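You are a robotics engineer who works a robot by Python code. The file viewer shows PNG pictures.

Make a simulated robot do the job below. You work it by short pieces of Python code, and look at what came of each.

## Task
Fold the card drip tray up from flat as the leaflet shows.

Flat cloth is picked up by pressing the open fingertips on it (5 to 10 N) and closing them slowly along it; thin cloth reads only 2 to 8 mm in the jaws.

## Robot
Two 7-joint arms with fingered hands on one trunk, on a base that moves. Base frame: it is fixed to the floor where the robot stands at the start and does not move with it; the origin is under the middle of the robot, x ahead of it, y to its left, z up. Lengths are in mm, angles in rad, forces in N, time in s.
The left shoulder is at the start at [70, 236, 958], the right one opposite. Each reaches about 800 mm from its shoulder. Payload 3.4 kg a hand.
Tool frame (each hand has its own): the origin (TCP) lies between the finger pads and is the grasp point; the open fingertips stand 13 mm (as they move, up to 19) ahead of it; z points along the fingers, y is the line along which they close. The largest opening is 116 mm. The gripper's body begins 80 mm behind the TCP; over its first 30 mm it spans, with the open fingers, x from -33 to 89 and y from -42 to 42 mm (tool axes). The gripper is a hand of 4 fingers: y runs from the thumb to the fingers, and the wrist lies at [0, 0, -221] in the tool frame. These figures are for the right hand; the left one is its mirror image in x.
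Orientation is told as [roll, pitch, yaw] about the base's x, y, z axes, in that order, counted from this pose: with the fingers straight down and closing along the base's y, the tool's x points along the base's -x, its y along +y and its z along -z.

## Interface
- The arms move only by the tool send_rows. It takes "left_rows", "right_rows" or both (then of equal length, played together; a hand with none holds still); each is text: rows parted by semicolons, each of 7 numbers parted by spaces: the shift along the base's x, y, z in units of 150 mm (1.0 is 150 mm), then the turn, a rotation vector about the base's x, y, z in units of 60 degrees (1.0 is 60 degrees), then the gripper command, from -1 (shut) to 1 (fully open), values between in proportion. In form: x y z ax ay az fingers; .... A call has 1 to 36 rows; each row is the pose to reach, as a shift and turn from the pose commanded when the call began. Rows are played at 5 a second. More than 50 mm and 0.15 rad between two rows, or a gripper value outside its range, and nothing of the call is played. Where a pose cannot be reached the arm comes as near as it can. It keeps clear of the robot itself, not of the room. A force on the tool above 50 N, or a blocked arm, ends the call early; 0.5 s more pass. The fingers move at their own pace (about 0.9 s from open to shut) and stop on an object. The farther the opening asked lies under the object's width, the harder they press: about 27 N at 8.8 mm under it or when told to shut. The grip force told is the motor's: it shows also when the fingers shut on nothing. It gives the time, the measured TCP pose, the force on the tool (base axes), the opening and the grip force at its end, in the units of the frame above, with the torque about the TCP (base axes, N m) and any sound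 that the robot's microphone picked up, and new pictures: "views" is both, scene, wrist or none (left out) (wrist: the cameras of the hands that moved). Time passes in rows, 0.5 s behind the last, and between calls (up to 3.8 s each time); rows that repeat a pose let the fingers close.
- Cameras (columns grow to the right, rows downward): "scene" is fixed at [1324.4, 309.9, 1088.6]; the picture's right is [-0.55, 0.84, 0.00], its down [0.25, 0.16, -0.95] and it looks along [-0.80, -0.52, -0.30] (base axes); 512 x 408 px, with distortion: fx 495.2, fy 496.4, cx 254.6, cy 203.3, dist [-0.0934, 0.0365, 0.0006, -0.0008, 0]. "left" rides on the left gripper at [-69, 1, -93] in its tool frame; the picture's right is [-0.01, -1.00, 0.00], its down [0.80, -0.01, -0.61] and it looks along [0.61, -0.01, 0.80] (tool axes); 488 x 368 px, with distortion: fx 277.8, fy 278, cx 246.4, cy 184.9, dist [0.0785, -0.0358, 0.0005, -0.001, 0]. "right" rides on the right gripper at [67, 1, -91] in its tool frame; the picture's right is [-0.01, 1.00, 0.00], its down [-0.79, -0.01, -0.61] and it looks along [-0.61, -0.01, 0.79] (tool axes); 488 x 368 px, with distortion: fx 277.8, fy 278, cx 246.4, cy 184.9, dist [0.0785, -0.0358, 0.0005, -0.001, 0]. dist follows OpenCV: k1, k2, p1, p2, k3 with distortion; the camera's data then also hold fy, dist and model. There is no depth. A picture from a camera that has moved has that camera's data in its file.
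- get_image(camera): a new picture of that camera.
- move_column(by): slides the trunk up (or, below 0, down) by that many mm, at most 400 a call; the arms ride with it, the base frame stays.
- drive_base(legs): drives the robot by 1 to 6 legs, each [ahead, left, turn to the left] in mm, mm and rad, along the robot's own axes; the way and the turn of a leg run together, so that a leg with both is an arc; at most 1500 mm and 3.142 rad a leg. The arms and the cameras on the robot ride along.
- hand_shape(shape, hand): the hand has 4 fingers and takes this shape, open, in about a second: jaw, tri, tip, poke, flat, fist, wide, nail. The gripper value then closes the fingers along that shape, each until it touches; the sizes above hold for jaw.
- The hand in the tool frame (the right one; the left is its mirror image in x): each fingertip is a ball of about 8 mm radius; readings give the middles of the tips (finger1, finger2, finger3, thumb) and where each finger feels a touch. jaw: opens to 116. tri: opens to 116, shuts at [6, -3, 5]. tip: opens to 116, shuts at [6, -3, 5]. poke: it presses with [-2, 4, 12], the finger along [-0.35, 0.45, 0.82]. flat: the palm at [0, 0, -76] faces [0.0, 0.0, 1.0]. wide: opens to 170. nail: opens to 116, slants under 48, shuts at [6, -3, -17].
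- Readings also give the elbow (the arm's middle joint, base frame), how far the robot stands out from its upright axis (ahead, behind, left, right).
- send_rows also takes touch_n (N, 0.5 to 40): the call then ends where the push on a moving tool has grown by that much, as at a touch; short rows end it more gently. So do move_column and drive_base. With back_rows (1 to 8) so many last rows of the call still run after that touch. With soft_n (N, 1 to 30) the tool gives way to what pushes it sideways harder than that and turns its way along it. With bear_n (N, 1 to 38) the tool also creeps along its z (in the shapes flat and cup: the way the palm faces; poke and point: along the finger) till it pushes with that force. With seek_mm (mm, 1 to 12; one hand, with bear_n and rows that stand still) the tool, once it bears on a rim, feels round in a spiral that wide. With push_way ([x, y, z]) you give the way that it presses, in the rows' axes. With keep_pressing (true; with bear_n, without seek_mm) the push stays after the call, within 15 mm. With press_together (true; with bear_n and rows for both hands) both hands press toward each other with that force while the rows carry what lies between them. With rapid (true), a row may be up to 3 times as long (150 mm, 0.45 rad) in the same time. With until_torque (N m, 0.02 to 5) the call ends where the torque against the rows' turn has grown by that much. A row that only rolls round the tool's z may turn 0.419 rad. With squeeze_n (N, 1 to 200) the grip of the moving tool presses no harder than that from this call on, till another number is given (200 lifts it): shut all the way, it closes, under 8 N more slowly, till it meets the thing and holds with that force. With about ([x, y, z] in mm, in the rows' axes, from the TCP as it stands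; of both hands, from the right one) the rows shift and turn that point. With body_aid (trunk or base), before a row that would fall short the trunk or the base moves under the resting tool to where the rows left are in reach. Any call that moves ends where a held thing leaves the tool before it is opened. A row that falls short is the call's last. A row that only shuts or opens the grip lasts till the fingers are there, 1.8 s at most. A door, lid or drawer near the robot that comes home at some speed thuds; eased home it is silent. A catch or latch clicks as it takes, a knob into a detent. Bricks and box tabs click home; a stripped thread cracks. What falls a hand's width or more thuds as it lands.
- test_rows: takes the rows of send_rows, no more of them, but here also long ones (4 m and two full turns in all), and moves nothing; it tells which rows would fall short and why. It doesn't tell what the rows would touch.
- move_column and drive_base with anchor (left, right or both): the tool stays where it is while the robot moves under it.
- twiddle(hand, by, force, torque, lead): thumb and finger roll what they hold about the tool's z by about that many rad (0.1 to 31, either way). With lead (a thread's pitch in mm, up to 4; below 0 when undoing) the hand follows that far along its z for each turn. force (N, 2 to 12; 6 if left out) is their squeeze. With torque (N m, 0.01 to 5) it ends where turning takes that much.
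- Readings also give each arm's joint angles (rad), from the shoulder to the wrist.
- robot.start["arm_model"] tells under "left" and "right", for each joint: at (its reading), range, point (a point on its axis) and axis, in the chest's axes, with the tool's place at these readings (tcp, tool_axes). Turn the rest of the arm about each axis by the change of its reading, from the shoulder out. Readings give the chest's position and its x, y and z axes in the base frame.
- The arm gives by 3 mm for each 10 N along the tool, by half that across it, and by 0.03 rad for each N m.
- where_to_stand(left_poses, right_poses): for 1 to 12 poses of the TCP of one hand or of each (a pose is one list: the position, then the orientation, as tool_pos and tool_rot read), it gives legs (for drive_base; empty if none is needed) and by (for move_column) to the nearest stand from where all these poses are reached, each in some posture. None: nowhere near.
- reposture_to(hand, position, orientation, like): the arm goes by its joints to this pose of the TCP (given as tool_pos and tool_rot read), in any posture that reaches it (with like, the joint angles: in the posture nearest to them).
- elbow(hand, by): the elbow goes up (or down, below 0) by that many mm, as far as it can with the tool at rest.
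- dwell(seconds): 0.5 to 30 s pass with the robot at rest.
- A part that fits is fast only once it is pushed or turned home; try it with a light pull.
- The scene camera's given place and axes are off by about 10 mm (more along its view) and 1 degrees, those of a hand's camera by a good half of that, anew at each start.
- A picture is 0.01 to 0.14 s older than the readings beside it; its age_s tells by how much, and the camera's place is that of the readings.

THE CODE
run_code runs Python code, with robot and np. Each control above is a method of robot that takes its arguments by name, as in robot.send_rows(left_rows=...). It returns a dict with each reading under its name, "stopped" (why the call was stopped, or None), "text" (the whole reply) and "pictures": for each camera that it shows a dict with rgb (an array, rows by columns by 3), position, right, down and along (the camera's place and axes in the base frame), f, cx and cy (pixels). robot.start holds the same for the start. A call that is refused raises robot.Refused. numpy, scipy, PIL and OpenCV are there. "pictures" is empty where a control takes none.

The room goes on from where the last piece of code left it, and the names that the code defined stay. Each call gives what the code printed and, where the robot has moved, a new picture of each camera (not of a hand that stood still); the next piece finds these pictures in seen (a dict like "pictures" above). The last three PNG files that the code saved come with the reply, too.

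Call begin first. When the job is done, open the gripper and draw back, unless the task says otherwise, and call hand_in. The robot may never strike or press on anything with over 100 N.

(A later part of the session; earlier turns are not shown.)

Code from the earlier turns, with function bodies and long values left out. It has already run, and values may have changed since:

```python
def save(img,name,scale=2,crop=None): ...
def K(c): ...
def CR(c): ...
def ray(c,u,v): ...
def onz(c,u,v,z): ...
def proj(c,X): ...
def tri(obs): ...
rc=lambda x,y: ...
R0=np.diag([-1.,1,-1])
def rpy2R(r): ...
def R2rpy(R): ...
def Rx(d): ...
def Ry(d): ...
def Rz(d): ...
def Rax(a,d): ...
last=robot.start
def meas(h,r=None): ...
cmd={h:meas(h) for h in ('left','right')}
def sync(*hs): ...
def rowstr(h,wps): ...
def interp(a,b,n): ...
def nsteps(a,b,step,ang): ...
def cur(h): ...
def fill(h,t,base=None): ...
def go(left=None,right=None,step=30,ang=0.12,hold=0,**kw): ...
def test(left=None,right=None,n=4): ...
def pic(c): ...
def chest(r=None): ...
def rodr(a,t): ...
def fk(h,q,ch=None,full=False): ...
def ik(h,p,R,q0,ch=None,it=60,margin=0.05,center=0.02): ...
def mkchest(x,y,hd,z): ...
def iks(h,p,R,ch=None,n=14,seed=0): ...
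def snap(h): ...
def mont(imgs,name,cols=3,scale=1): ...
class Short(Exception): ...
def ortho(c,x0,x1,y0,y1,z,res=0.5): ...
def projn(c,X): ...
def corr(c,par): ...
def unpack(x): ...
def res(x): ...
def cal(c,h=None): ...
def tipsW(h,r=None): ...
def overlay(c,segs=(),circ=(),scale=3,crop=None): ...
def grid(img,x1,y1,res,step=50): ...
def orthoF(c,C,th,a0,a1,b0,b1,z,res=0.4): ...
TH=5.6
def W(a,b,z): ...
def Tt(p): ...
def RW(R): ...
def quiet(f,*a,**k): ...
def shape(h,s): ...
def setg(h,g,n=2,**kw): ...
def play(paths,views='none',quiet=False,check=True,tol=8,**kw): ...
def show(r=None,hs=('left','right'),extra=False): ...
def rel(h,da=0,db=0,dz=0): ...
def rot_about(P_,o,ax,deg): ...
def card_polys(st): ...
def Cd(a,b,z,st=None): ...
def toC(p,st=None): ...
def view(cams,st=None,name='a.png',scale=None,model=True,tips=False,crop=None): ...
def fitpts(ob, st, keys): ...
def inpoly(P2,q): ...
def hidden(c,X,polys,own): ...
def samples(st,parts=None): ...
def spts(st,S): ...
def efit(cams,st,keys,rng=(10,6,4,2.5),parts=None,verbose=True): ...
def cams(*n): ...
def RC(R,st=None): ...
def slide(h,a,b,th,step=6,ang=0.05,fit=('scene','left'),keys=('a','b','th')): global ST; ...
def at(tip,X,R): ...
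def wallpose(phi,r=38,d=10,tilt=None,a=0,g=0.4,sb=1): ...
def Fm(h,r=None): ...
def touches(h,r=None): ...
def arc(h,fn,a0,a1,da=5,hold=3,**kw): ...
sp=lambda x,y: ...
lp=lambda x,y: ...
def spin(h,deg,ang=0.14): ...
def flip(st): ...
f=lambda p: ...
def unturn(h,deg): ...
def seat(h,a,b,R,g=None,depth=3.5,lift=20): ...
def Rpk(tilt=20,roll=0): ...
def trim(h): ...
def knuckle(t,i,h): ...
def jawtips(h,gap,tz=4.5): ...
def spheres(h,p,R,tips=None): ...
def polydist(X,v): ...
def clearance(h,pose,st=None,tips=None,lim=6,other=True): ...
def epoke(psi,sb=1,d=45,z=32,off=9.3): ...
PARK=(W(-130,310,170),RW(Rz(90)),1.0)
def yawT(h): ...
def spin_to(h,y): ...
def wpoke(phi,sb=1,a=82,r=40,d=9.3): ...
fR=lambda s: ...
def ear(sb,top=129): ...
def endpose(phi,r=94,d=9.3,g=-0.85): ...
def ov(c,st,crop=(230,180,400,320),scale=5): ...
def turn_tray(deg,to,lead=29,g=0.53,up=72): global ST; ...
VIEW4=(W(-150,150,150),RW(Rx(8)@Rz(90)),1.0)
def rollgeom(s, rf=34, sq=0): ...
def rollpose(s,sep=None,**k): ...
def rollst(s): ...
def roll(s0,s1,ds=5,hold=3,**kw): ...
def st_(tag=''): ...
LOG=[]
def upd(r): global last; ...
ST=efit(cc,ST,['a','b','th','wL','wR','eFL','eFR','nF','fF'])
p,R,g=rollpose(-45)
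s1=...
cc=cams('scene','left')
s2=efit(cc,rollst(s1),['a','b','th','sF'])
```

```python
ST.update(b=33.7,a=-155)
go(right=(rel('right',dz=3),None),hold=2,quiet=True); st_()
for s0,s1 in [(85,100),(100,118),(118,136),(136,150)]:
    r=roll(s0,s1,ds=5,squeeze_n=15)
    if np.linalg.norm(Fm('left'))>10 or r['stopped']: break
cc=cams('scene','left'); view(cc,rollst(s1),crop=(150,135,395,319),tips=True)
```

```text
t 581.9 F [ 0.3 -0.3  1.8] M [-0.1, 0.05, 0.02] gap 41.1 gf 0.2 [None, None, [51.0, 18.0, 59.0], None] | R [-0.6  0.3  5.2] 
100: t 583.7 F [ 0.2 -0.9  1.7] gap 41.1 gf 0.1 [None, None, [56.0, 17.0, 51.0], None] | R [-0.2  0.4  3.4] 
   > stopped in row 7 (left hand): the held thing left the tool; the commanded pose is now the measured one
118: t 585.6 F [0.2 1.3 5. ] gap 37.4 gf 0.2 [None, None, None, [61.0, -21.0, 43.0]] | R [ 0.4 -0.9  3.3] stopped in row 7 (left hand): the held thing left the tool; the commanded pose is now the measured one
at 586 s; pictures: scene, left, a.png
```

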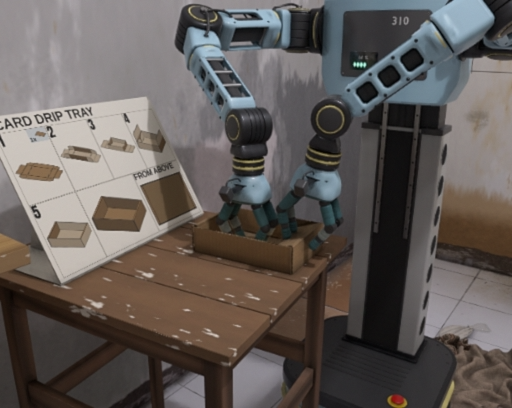

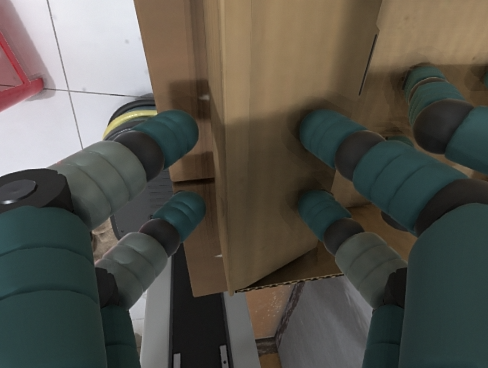

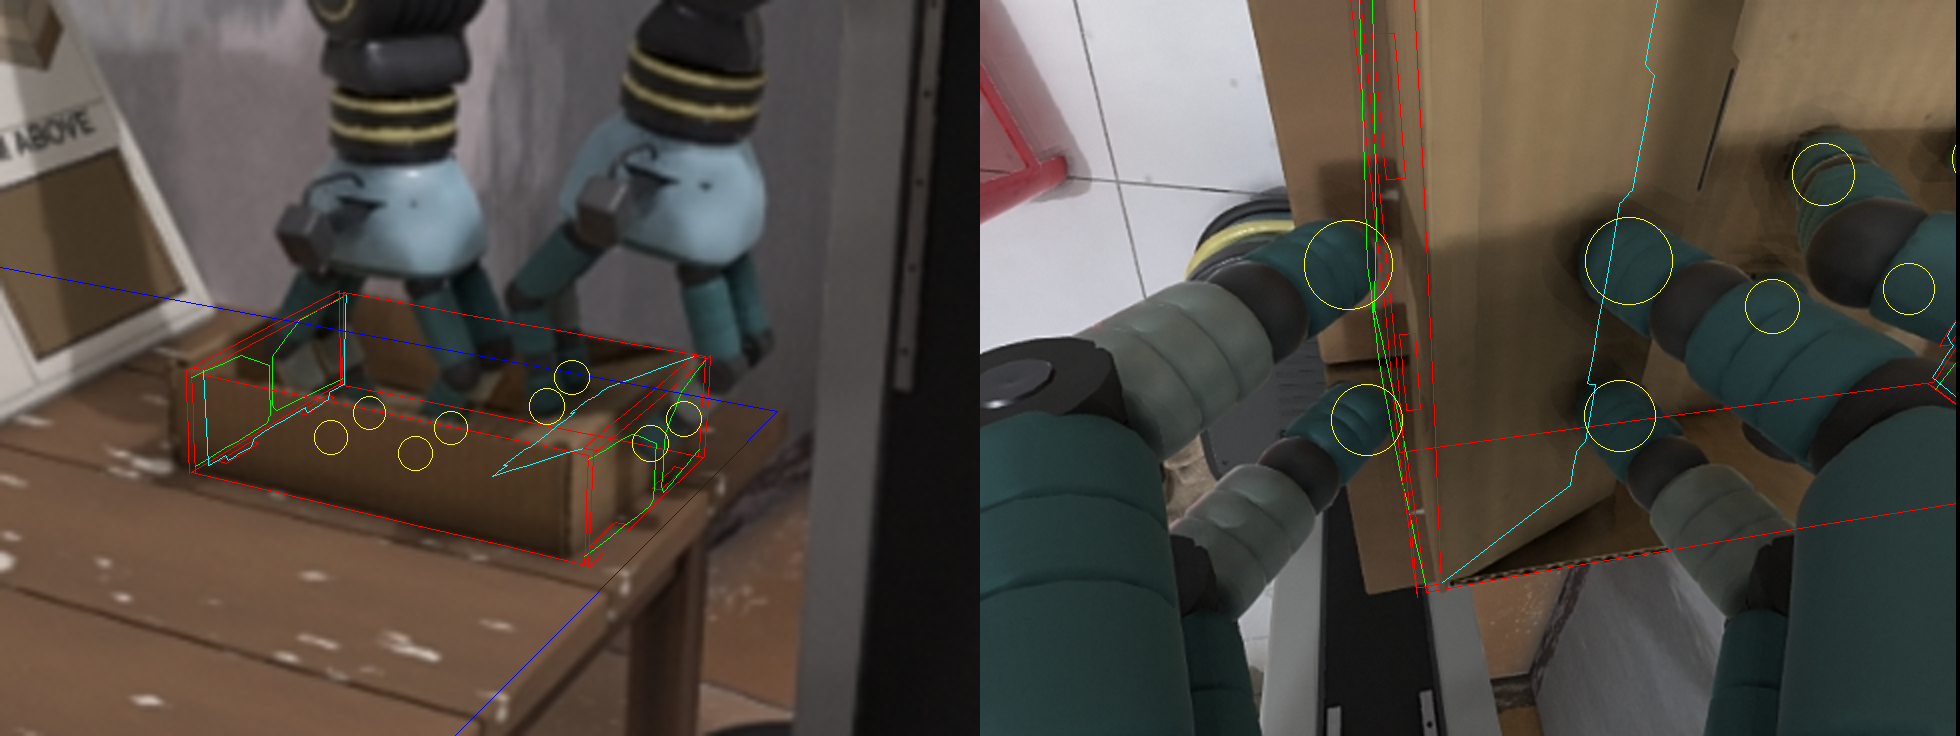

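```python
sync('left','right')
s2=efit(cc,dict(ST,b=26,nF=90,sF=82,fF=24),['a','b','th','sF','fF']); print(toC(tipsW('left'),s2).round(1),toC(tipsW('right'),s2).round(1))
view(cc,s2,crop=(150,135,395,319),tips=True)
```

```text
fit n 192 med 0.44 {'a': -157.0, 'b': 26.3, 'th': 88.2, 'wL': 88.5, 'wR': 89.0, 'eNR': 91.2, 'eNL': 86.9, 'eFR': 85, 'eFL': 85, 'nF': 90, 'sF': 86.2, 'fF': 24.2, 'nN': 90, 'sN': 90, 'fN': 90}
[[117.3 -19.8  40.6]
 [117.1  19.1  38.9]
 [ 61.1  17.   49.1]
 [ 67.1 -21.3  48.5]] [[-46.4 -24.1  10.8]
 [-47.8  14.6  10.2]
 [ -2.5  16.1  11. ]
 [ -0.4 -22.1  11.5]]
at 586 s; pictures: a.png
```

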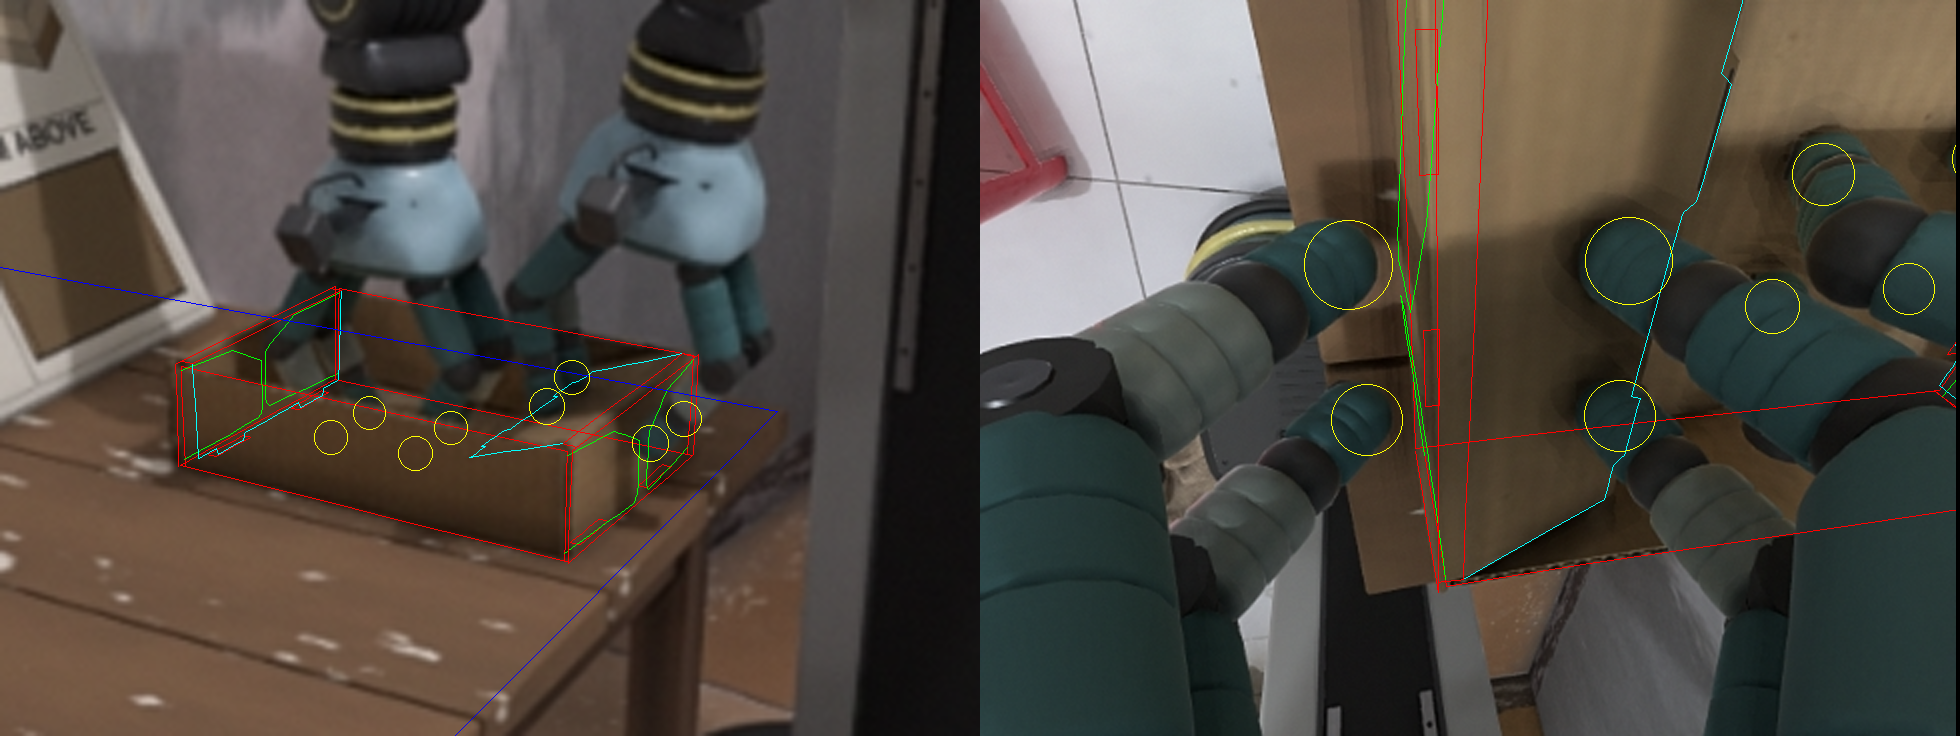

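```python
ST.update(a=-156.5,b=27.5,th=88.8)
for s0,s1 in [(110,124),(124,138),(138,152)]:
    r=roll(s0,s1,ds=5,squeeze_n=15)
    if np.linalg.norm(Fm('left'))>10 or r['stopped']: break
cc=cams('scene','left'); view(cc,rollst(s1),crop=(150,135,395,319),tips=True); print(toC(tipsW('left')).round(1))
```

```text
124: t 587.5 F [ 1.1 -0.1  3.1] gap 34.6 gf 0.1 [None, None, [65.0, 19.0, 35.0], [65.0, -19.0, 35.0]] | R [ 0.7 -0.2  1. ] 
138: t 589.3 F [-0.2 -1.5  4.2] gap 32.4 gf 0.0 [None, None, [69.0, 17.0, 28.0], [70.0, -20.0, 29.0]] | R [ 0.1 -0.4  1.4] 
152: t 591.0 F [1.1 0.9 2.6] gap 27.3 gf 5.5 [[103.0, -19.0, 25.0], [102.0, 19.0, 24.0], [79.0, 19.0, 23.0], [80.0, -20.0, 23.0]] | R [-0.4 -0.5  1.4] 
[[111.  -19.5  23.9]
 [110.5  18.7  24.3]
 [ 72.8  18.8  27.1]
 [ 72.4 -19.7  26.3]]
at 591 s; pictures: scene, left, a.png
```

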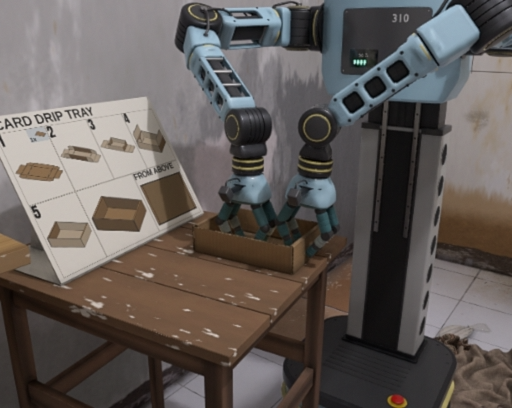

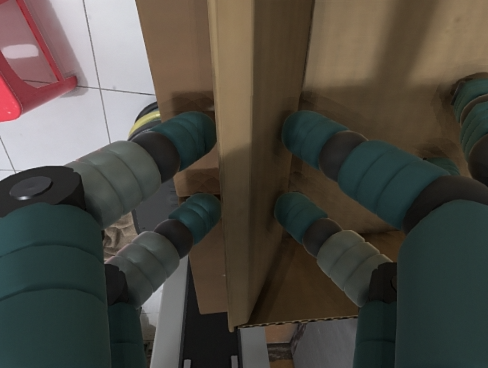

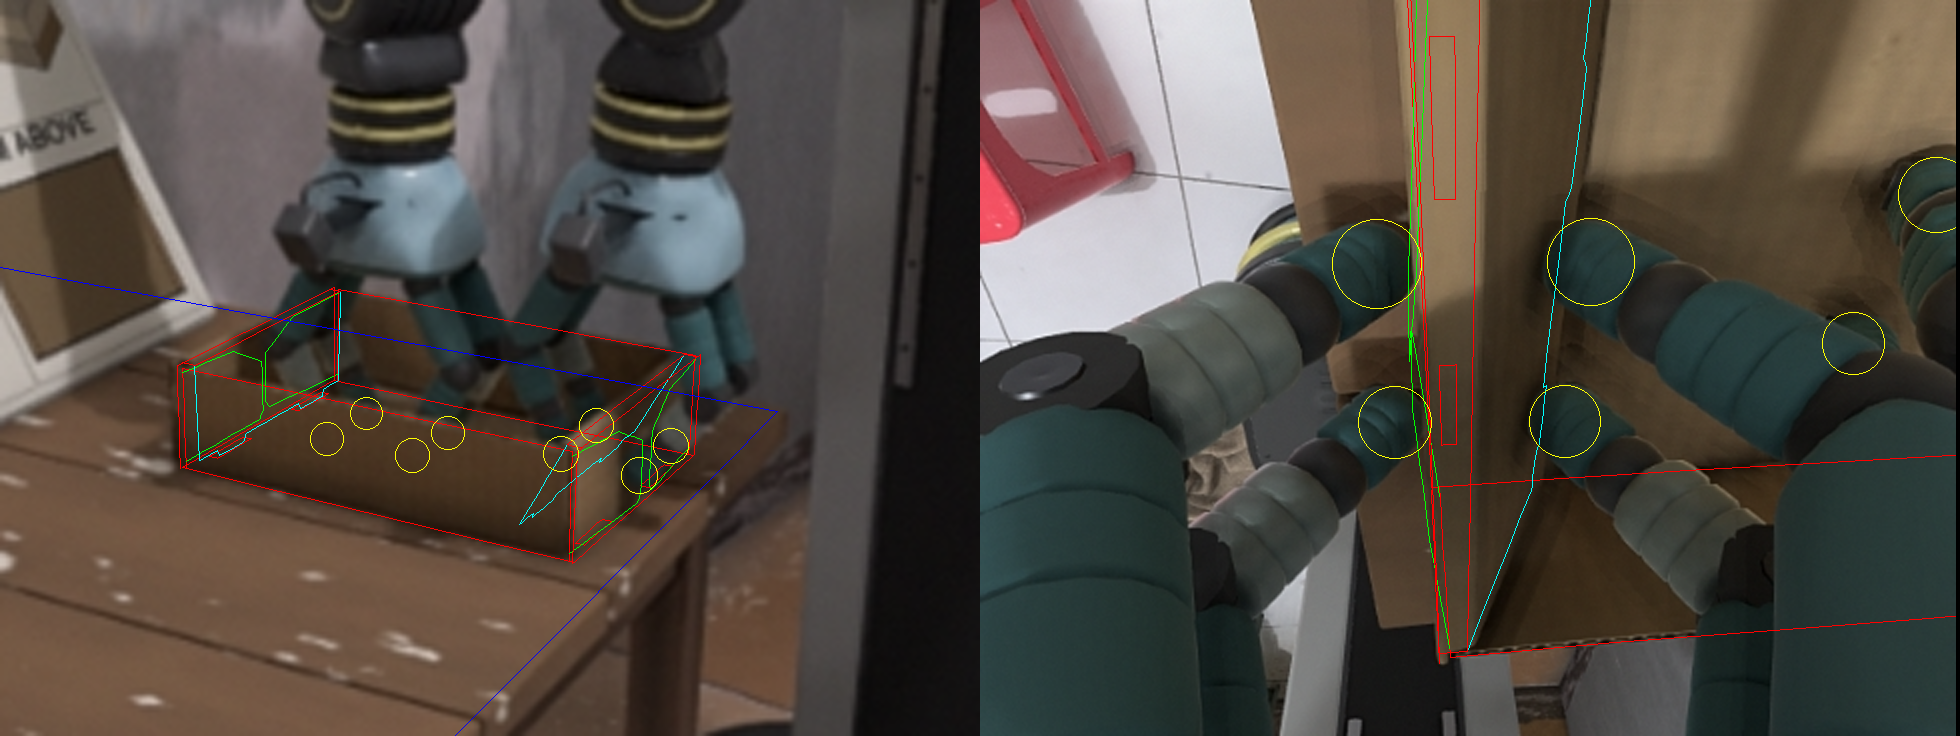

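```python
quiet(go,right=(rel('right',db=-3,dz=6),None),step=4)
quiet(go,right=(Cd(-32,0,80),None),step=12)
quiet(go,right=(Cd(-35,0,80),RC(Ry(-8))))
quiet(go,right=(None,None,0.9),hold=3); st_()
quiet(go,left=(rel('left',db=1.5,dz=-2),None),hold=1); st_()
def thick():
    t=touches('left')
    return np.mean([x[0] for x in t[:2] if x])-np.mean([x[0] for x in t[2:] if x]) if t and any(t[:2]) and any(t[2:]) else None
for sq in (12,16,20,24,27):
    r=setg('left',-1,6,squeeze_n=sq,quiet=True); st_(sq); print('thick',thick())
    if r['stopped'] or (thick() or 99)<11.5: break
c=cams('right','left'); save(c[0]['rgb'],'a.png',6,(140,180,360,290)); save(c[1]['rgb'],'b.png',2)
```

```text
t 600.6 F [-0.  -0.5  1. ] M [-0.01, 0.04, -0.01] gap 21.4 gf 1.8 [[103.0, -21.0, 22.0], [103.0, 18.0, 21.0], [81.0, 18.0, 22.0], [80.0, -20.0, 23.0]] | R [ 0.1 -0.1 -0.1] 
 t 601.9 F [-1.7 -0.8  1.4] M [-0.02, 0.01, 0.01] gap 24.8 gf 1.0 [[105.0, -18.0, 20.0], [105.0, 19.0, 21.0], [80.0, 20.0, 20.0], [80.0, -18.0, 20.0]] | R [-0.2  0.2 -0.4] 
12 t 604.0 F [ 0.1 -0.1  0.4] M [0.0, 0.03, -0.01] gap 21.2 gf 12.0 [[103.0, -18.0, 22.0], [102.0, 19.0, 21.0], [82.0, 20.0, 22.0], [83.0, -18.0, 21.0]] | R [-0.2  0.3  0.2] 
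thick 20.0
16 t 605.3 F [ 0.2  0.2 -0.2] M [-0.06, -0.01, 0.02] gap 20.9 gf 15.5 [[103.0, -18.0, 21.0], [103.0, 20.0, 22.0], [82.0, 19.0, 22.0], [82.0, -18.0, 22.0]] | R [-0.1  0.   0.2] 
thick 21.0
   > heard: click, click
20 t 606.9 F [0.1 0.  0.2] M [0.0, -0.04, -0.02] gap 14.2 gf 20.3 [[97.0, -17.0, 24.0], [95.0, 20.0, 24.0], [87.0, 20.0, 25.0], [87.0, -18.0, 23.0]] | R [-0.1  0.1 -0.1] 
thick 9.0
at 607 s; pictures: scene, right, left, a.png, b.png
```

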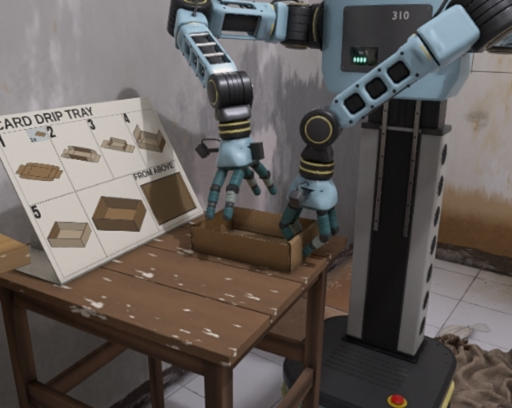

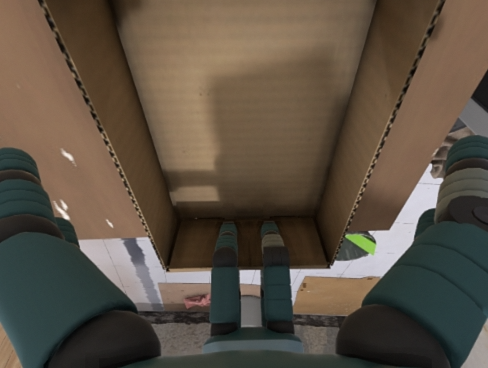

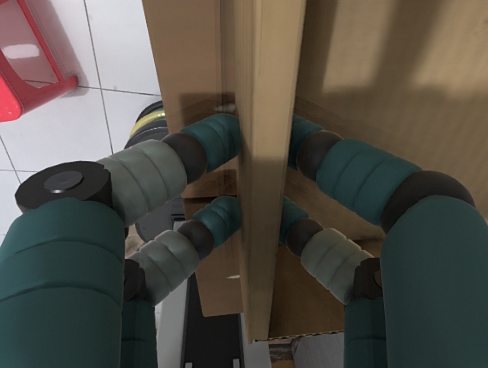

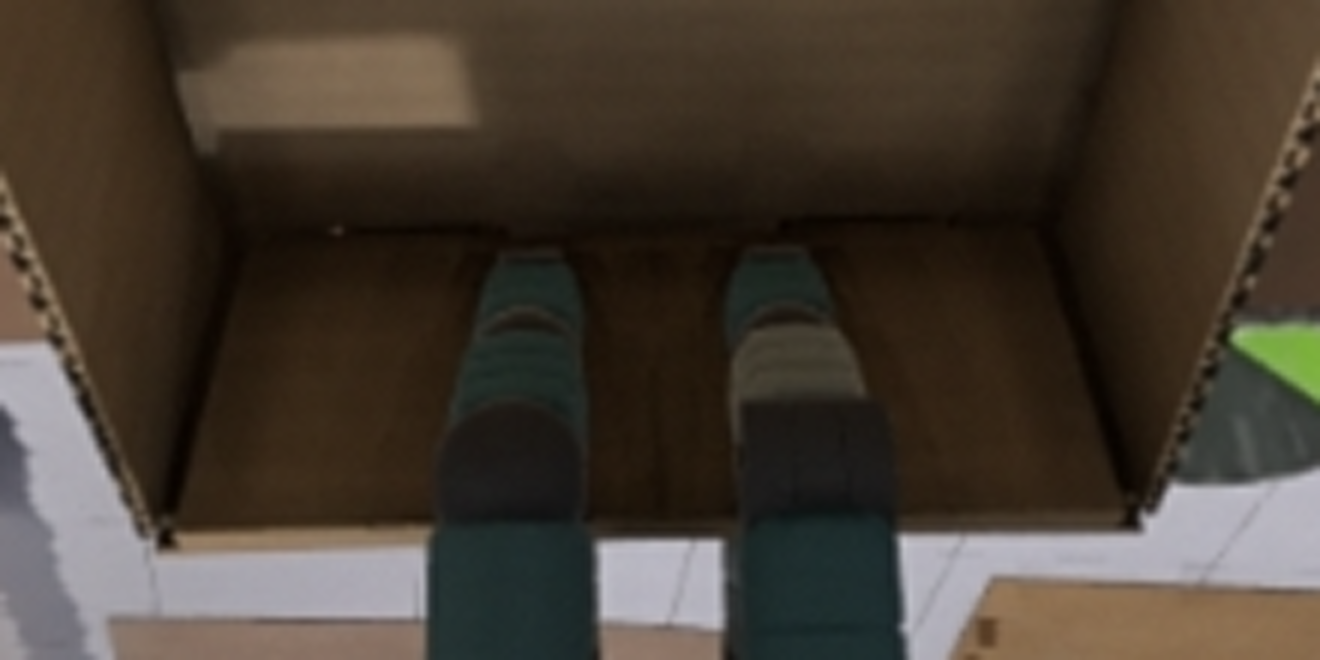

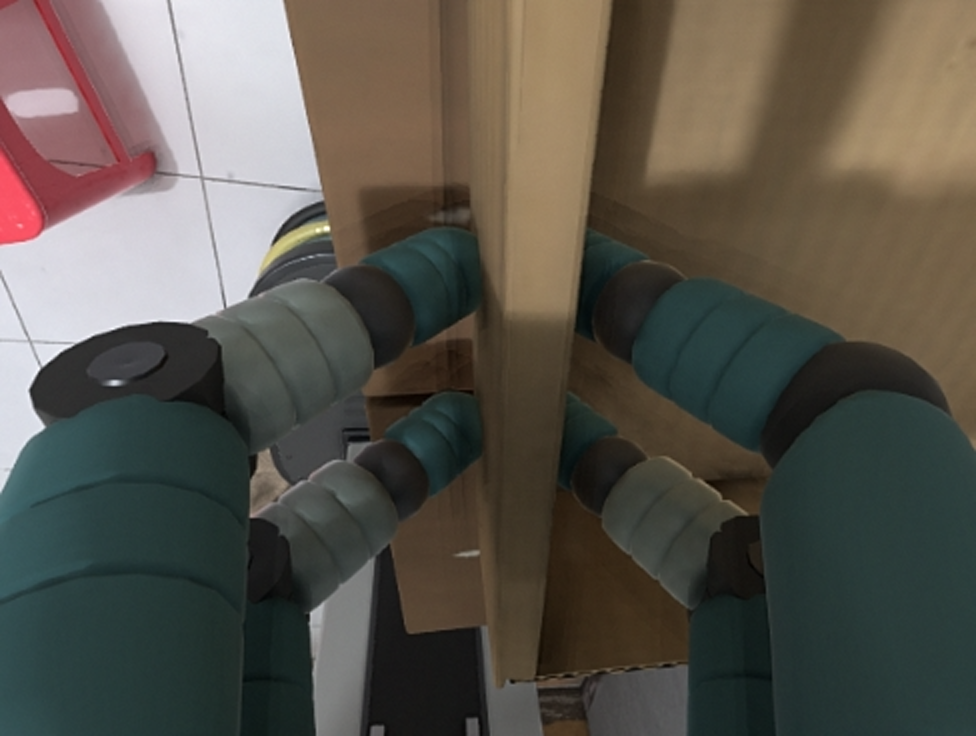

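```python
sync('left')
go(left=(rel('left',dz=-2),None),hold=2,quiet=True); st_()
r=setg('left',-0.35,5,quiet=True); st_()
sync('left')
quiet(go,left=(rel('left',dz=60),None),step=10)
quiet(go,left=(rel('left',db=100,dz=40),None))
quiet(go,left=PARK,hold=1)
ST.update(b=21,nF=90,sF=90,fF=90,eFL=90,eFR=90,eNL=90,eNR=90)
cA=cams('right')[0]
go(right=(Cd(0,0,130),RC(Ry(-36)@Rz(90)) if False else RC(Rz(90)),0.9),hold=1)
go(right=(W(-150,20,130),Rz(TH)@Ry(-36)@Rz(180)@R0),hold=2)
cc=cams('scene','left','right')
ST=efit(cc+[cA],ST,['a','b','th','wL','wR','nF','nN'])
view([cc[0],cc[2]]); save(cc[2]['rgb'],'b.png',3); save(cA['rgb'],'c.png',6,(140,180,360,290))
print([l for t in LOG for l in t.split('\n') if 'heard' in l])
```

```text
t 607.6 F [-0.1 -0.  -0.1] M [-0.05, -0.04, -0.04] gap 14.1 gf 19.9 [[99.0, -19.0, 22.0], [100.0, 18.0, 21.0], [91.0, 19.0, 23.0], [90.0, -19.0, 21.0]] | R [ 0.2 -0.5  0.1] 
 t 609.6 F [-0.2 -0.   0. ] M [-0.02, 0.04, -0.01] gap 37.7 gf 0.0 [] | R [ 0.2 -0.2  0.1] 
t 620.3 stopped: None
  right T [-155.    21.4  128.6] [0.003, 0.002, -3.069] F [-0.4  0.4 -0.6] M [0.01, -0.01, 0.01] gap 161.8 gf 0.0
t 622.2 stopped: None
  right T [-150.4   19.4  129.7] [0.001, 0.632, -3.039] F [0.4 0.  0.1] M [-0.01, 0.0, 0.03] gap 161.8 gf 0.1
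fit n 616 med 0.41 {'a': -155.1, 'b': 21.5, 'th': 89.0, 'wL': 86.6, 'wR': 87.4, 'eNR': 90, 'eNL': 90, 'eFR': 90, 'eFL': 90, 'nF': 90.5, 'sF': 90, 'fF': 90, 'nN': 89.9, 'sN': 90, 'fN': 90}
['heard: click, click', 'heard: click, click']
at 622 s; pictures: scene, right, left, a.png, b.png, c.png
```

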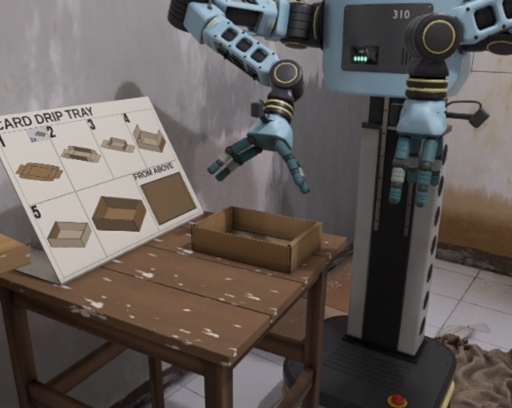

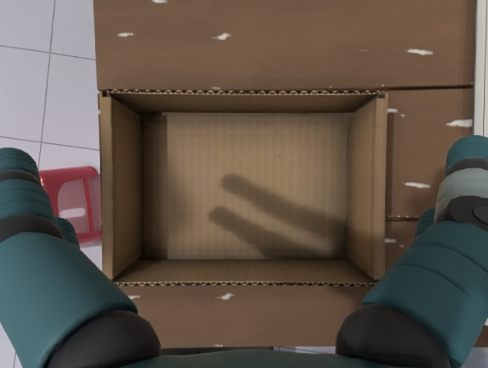

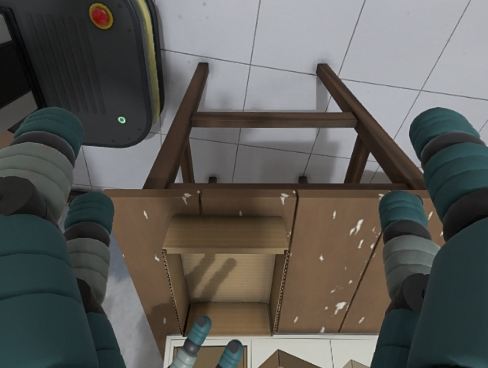

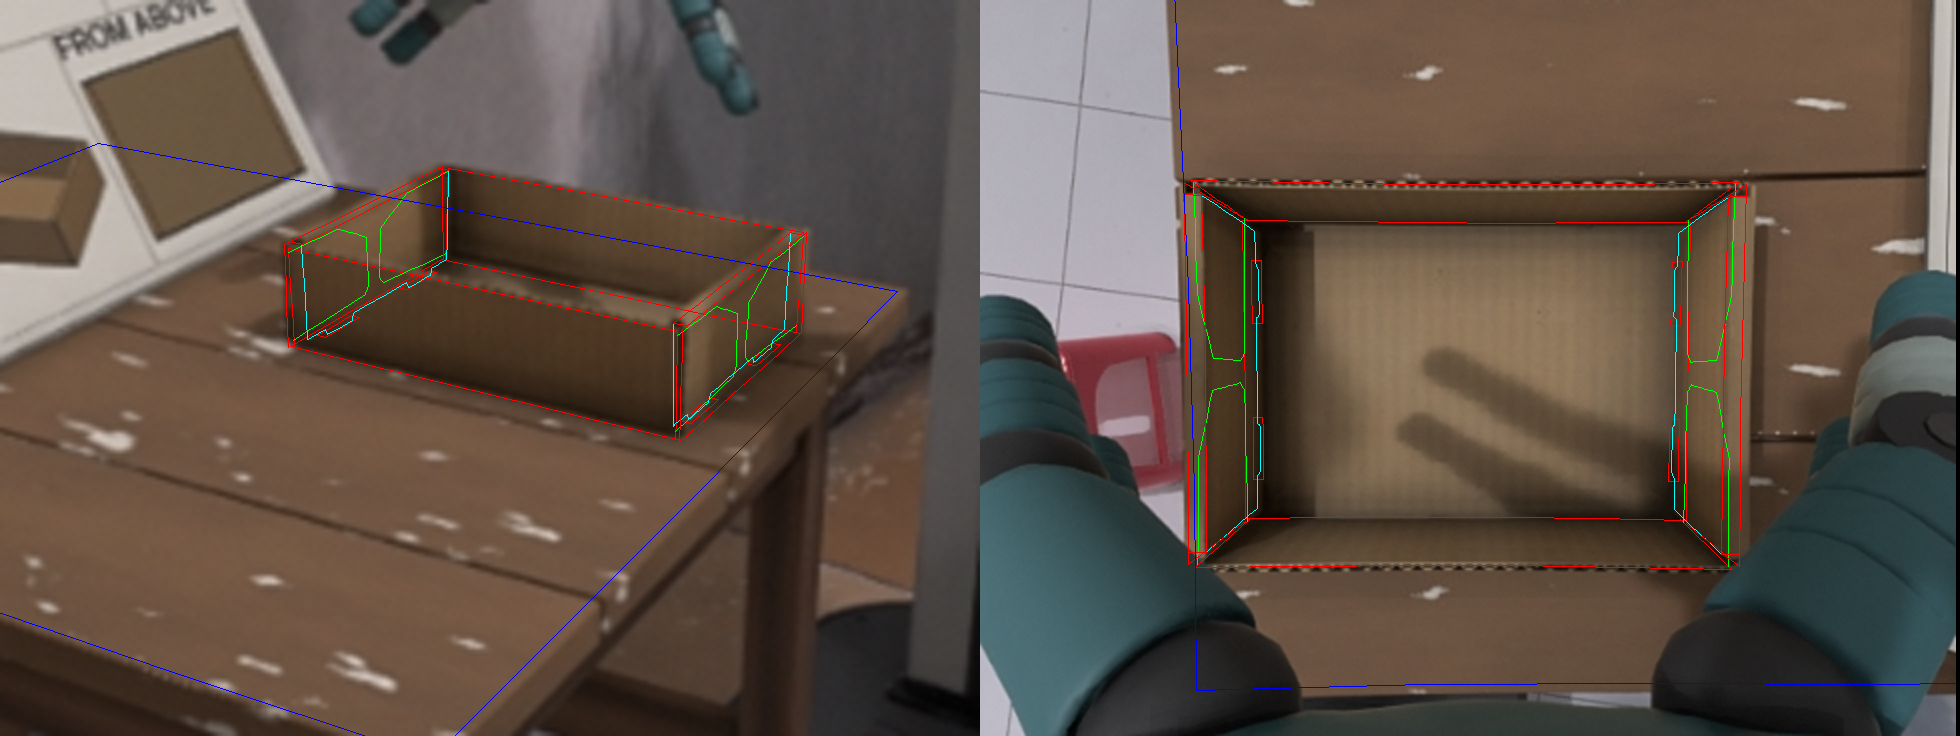

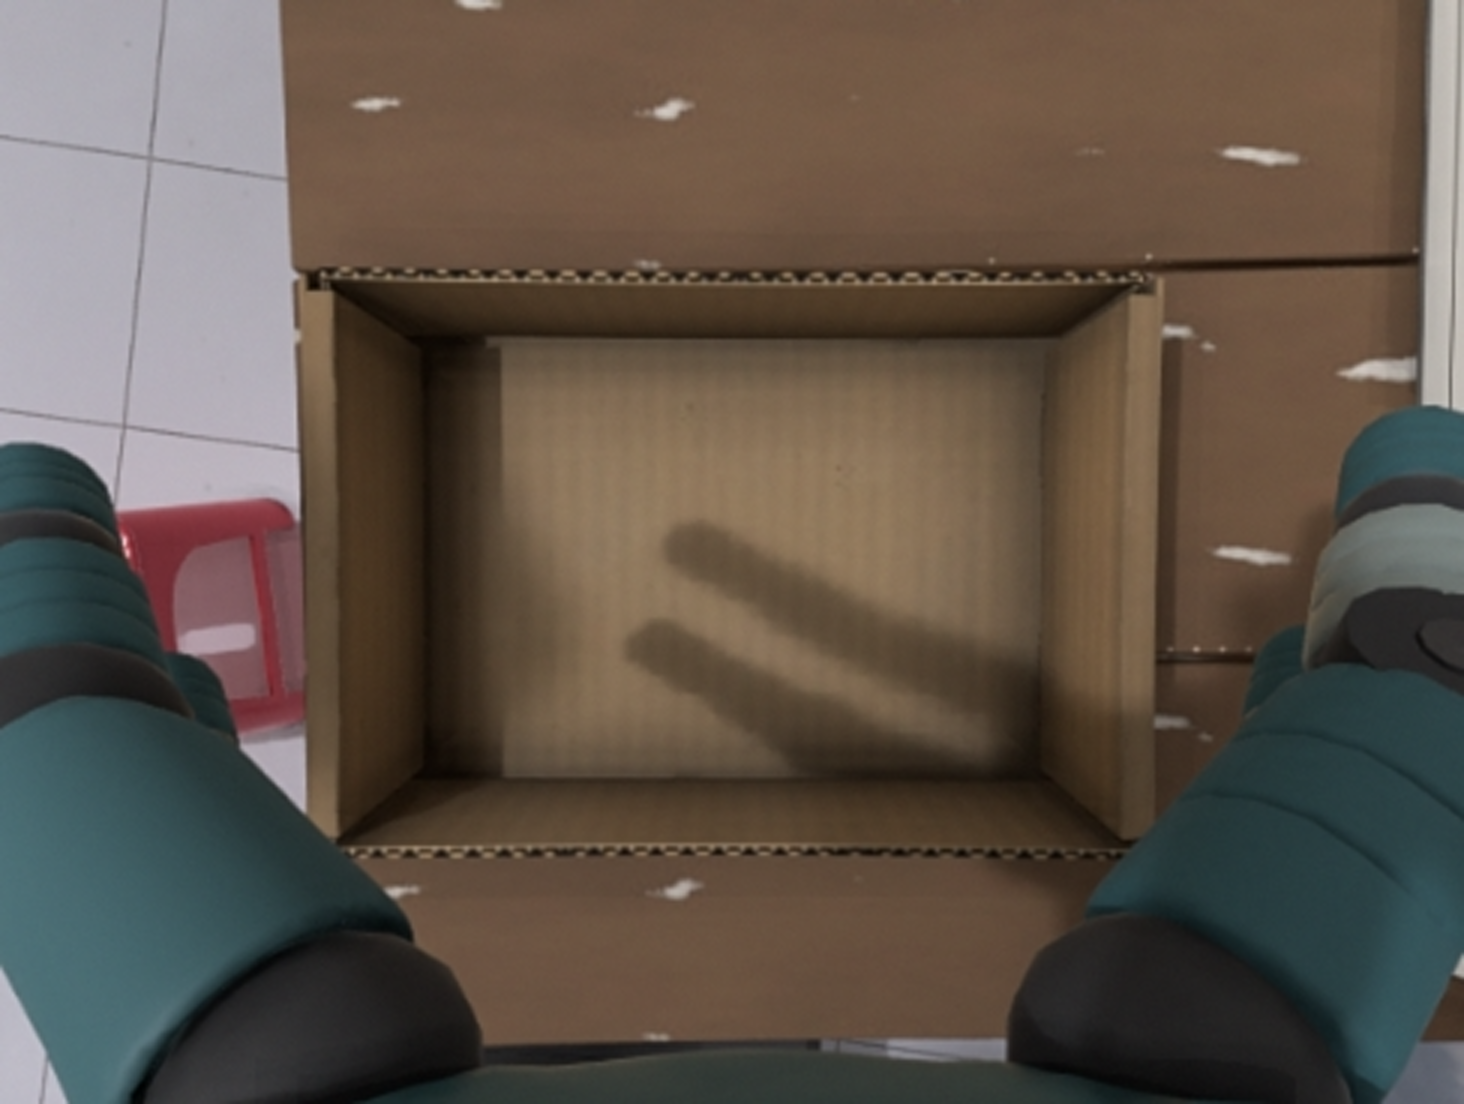

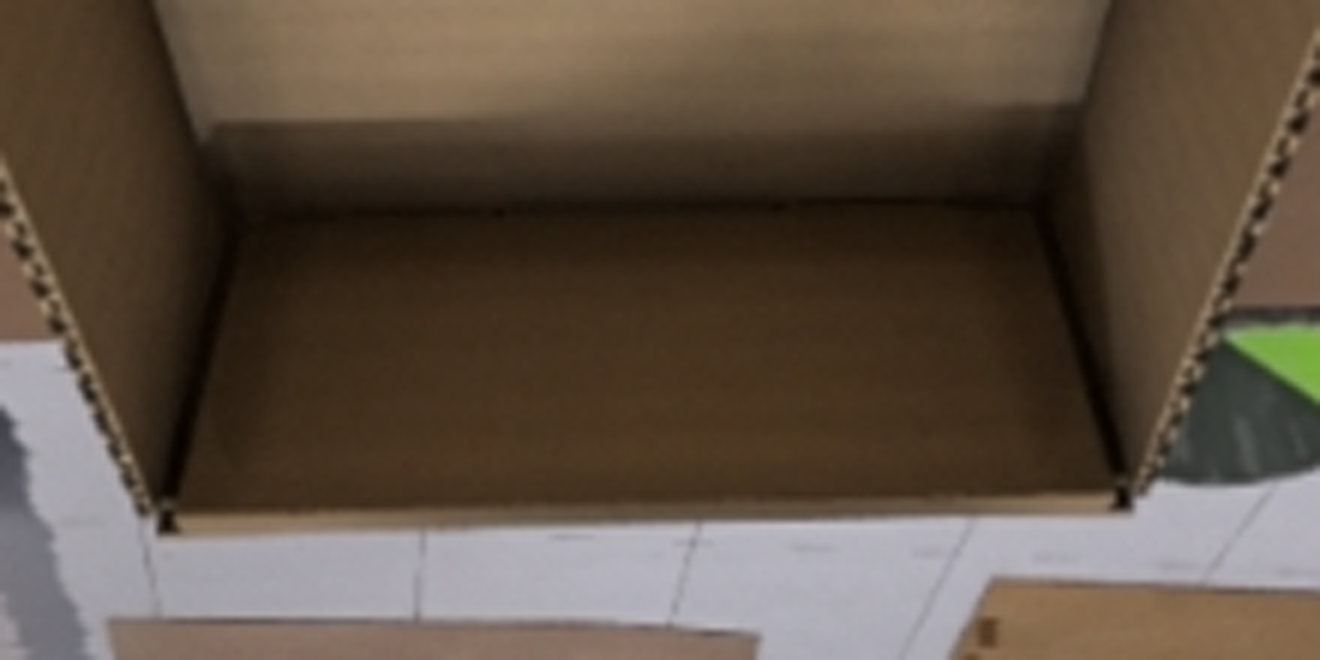

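```python
quiet(go,right=(Cd(0,0,110),RC(Rz(90)),0.53),hold=2)
def turn2(deg,to,lead=29,up=72):
    global ST
    s=np.sign(deg);y=ST['th']+90+s*lead
    quiet(go,right=(Cd(0,0,up),None)); spin_to('right',y); trim('right')
    print('pre',clearance('right',(Cd(0,0,14),cmd['right'][1]),lim=3))
    quiet(seat,'right',0,0,cmd['right'][1],depth=-4); print('seated F',Fm('right').round(1),touches('right'))
    th1=ST['th']+deg
    slide('right',to[0],to[1],th1+s*8,ang=0.06,fit=None); ST['th']=th1
    cc=cams('scene','left'); ST=efit(cc,ST,['a','b','th'],rng=(16,10,6,4,2.5))
    unturn('right',-8*s)
turn2(-89,(-125,10))
view(cams('scene','left'))
test(right=(W(0,0,10),RW(Rz(90))))
```

```text
pre {}
seated F [0.  0.3 0. ] []
t 636.1 stopped: None
  right T [-123.4   10.7   13.1] [0.001, 0.007, 1.025] F [ 0.  -0.  -0.6] M [-0.02, -0.02, 0.0] gap 130.0 gf 0.1
fit n 248 med 0.34 {'a': -129.0, 'b': 8.1, 'th': 1.5, 'wL': 86.6, 'wR': 87.4, 'eNR': 90, 'eNL': 90, 'eFR': 90, 'eFL': 90, 'nF': 90.5, 'sF': 90, 'fF': 90, 'nN': 89.9, 'sN': 90, 'fN': 90}
right hand would fall short: row 4 (row 4: the arm is stretched; short by 4.0 mm and 0.017 rad; the last pose is in reach with the trunk moved by -50.0 mm; with body_aid the robot looks for a place from which the rows are in reach)
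right fingertips at the last pose, as now bent (base frame): [[669.0, -209.0, 729.0], [666.0, -171.0, 729.0], [811.0, -157.0, 729.0], [814.0, -194.0, 729.0]]
at 637 s; pictures: scene, right, a.png
```

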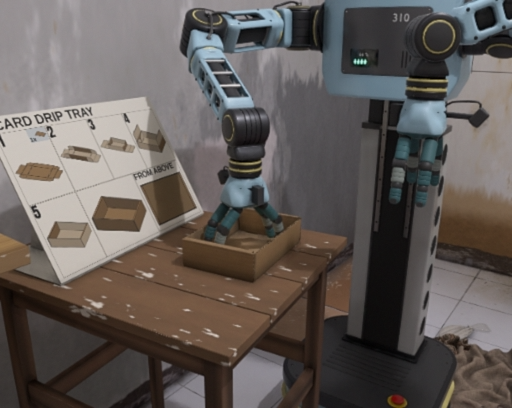

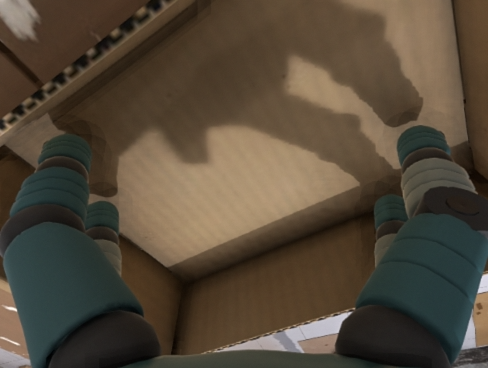

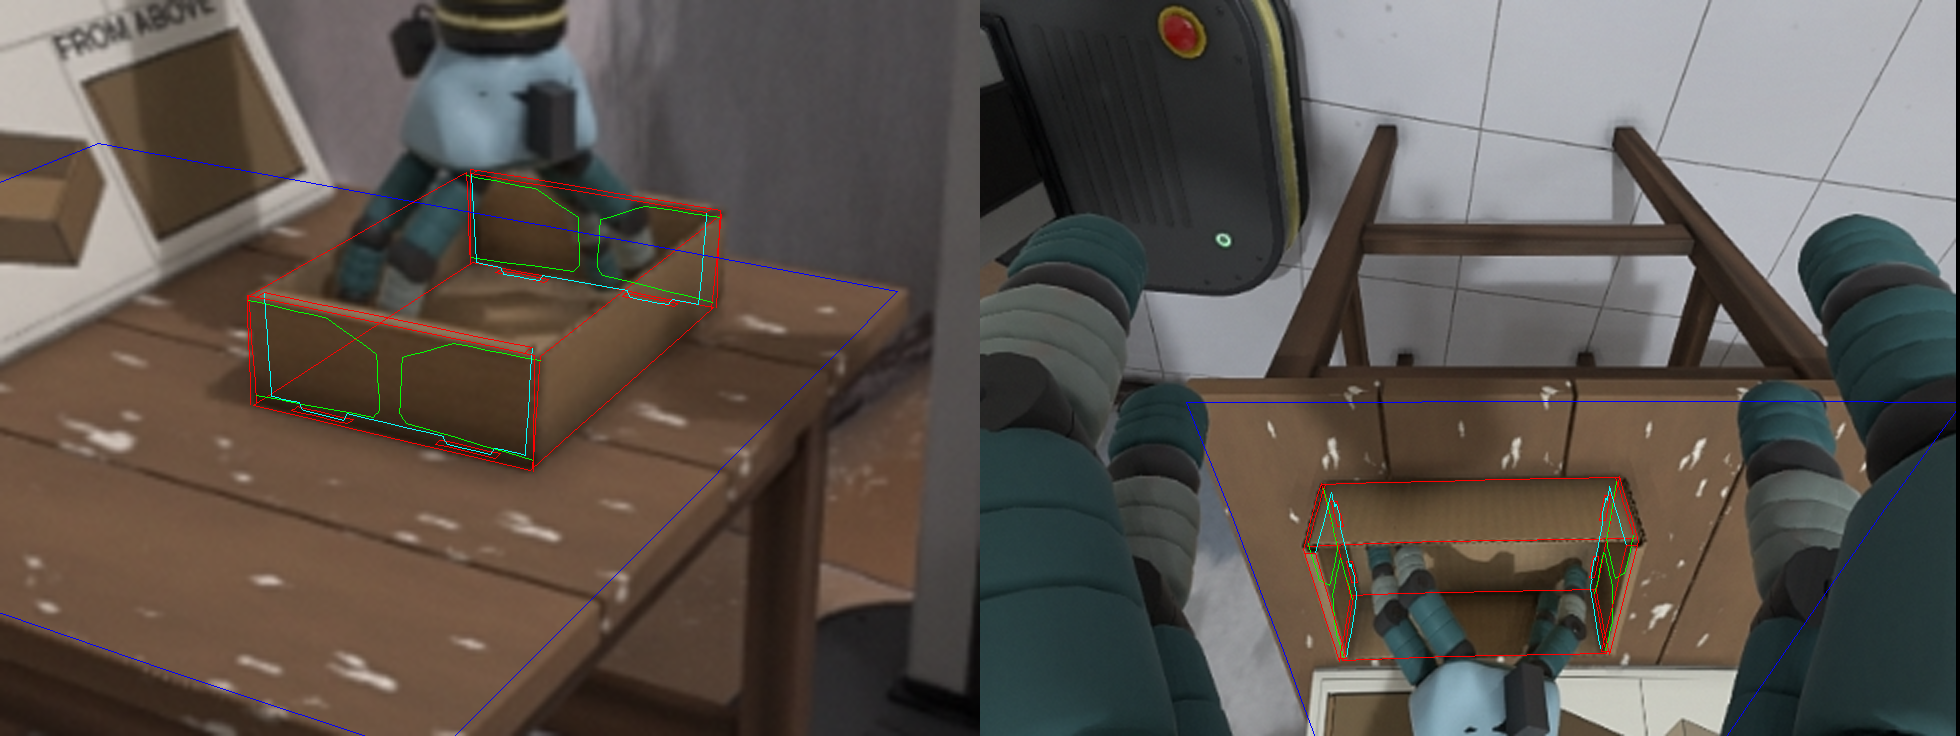

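```python
quiet(go,right=(rel('right',dz=75),None),step=12)
Rp=RC(Ry(-12)@Rz(180))
quiet(go,right=(Cd(-150,0,100),None,0.1)); spin_to('right',180+ST['th'])
X=lambda a,b,z: at([19,0,4.5],W(a,b,z),Rp)
p0=X(ST['a']-104.5-8-12,ST['b']-3,26)
print(clearance('right',(p0,Rp),lim=12),last['right_finger_gap'])
quiet(go,right=(p0+[0,0,70],Rp)); quiet(go,right=(p0,Rp),step=10,hold=1)
go(right=(X(-112.5,0,26),Rp),step=6,hold=2)
quiet(go,right=(rel('right',da=-20),None),step=8)
quiet(go,right=(rel('right',dz=100),None))
cc=cams('scene','left'); ST=efit(cc,dict(ST,a=0,b=1,th=1),['a','b','th'],rng=(16,10,6,4,2.5)); view(cc)
```

```text
{} 93.4
t 653.1 stopped: None
  right T [-130.8    0.9   26.5] [0.004, 0.214, -3.018] F [0.1 0.2 0. ] M [-0.03, 0.0, 0.01] gap 93.4 gf 0.0
fit n 275 med 0.32 {'a': -1.2, 'b': 5.5, 'th': 2.5, 'wL': 86.6, 'wR': 87.4, 'eNR': 90, 'eNL': 90, 'eFR': 90, 'eFL': 90, 'nF': 90.5, 'sF': 90, 'fF': 90, 'nN': 89.9, 'sN': 90, 'fN': 90}
at 655 s; pictures: scene, right, a.png
```

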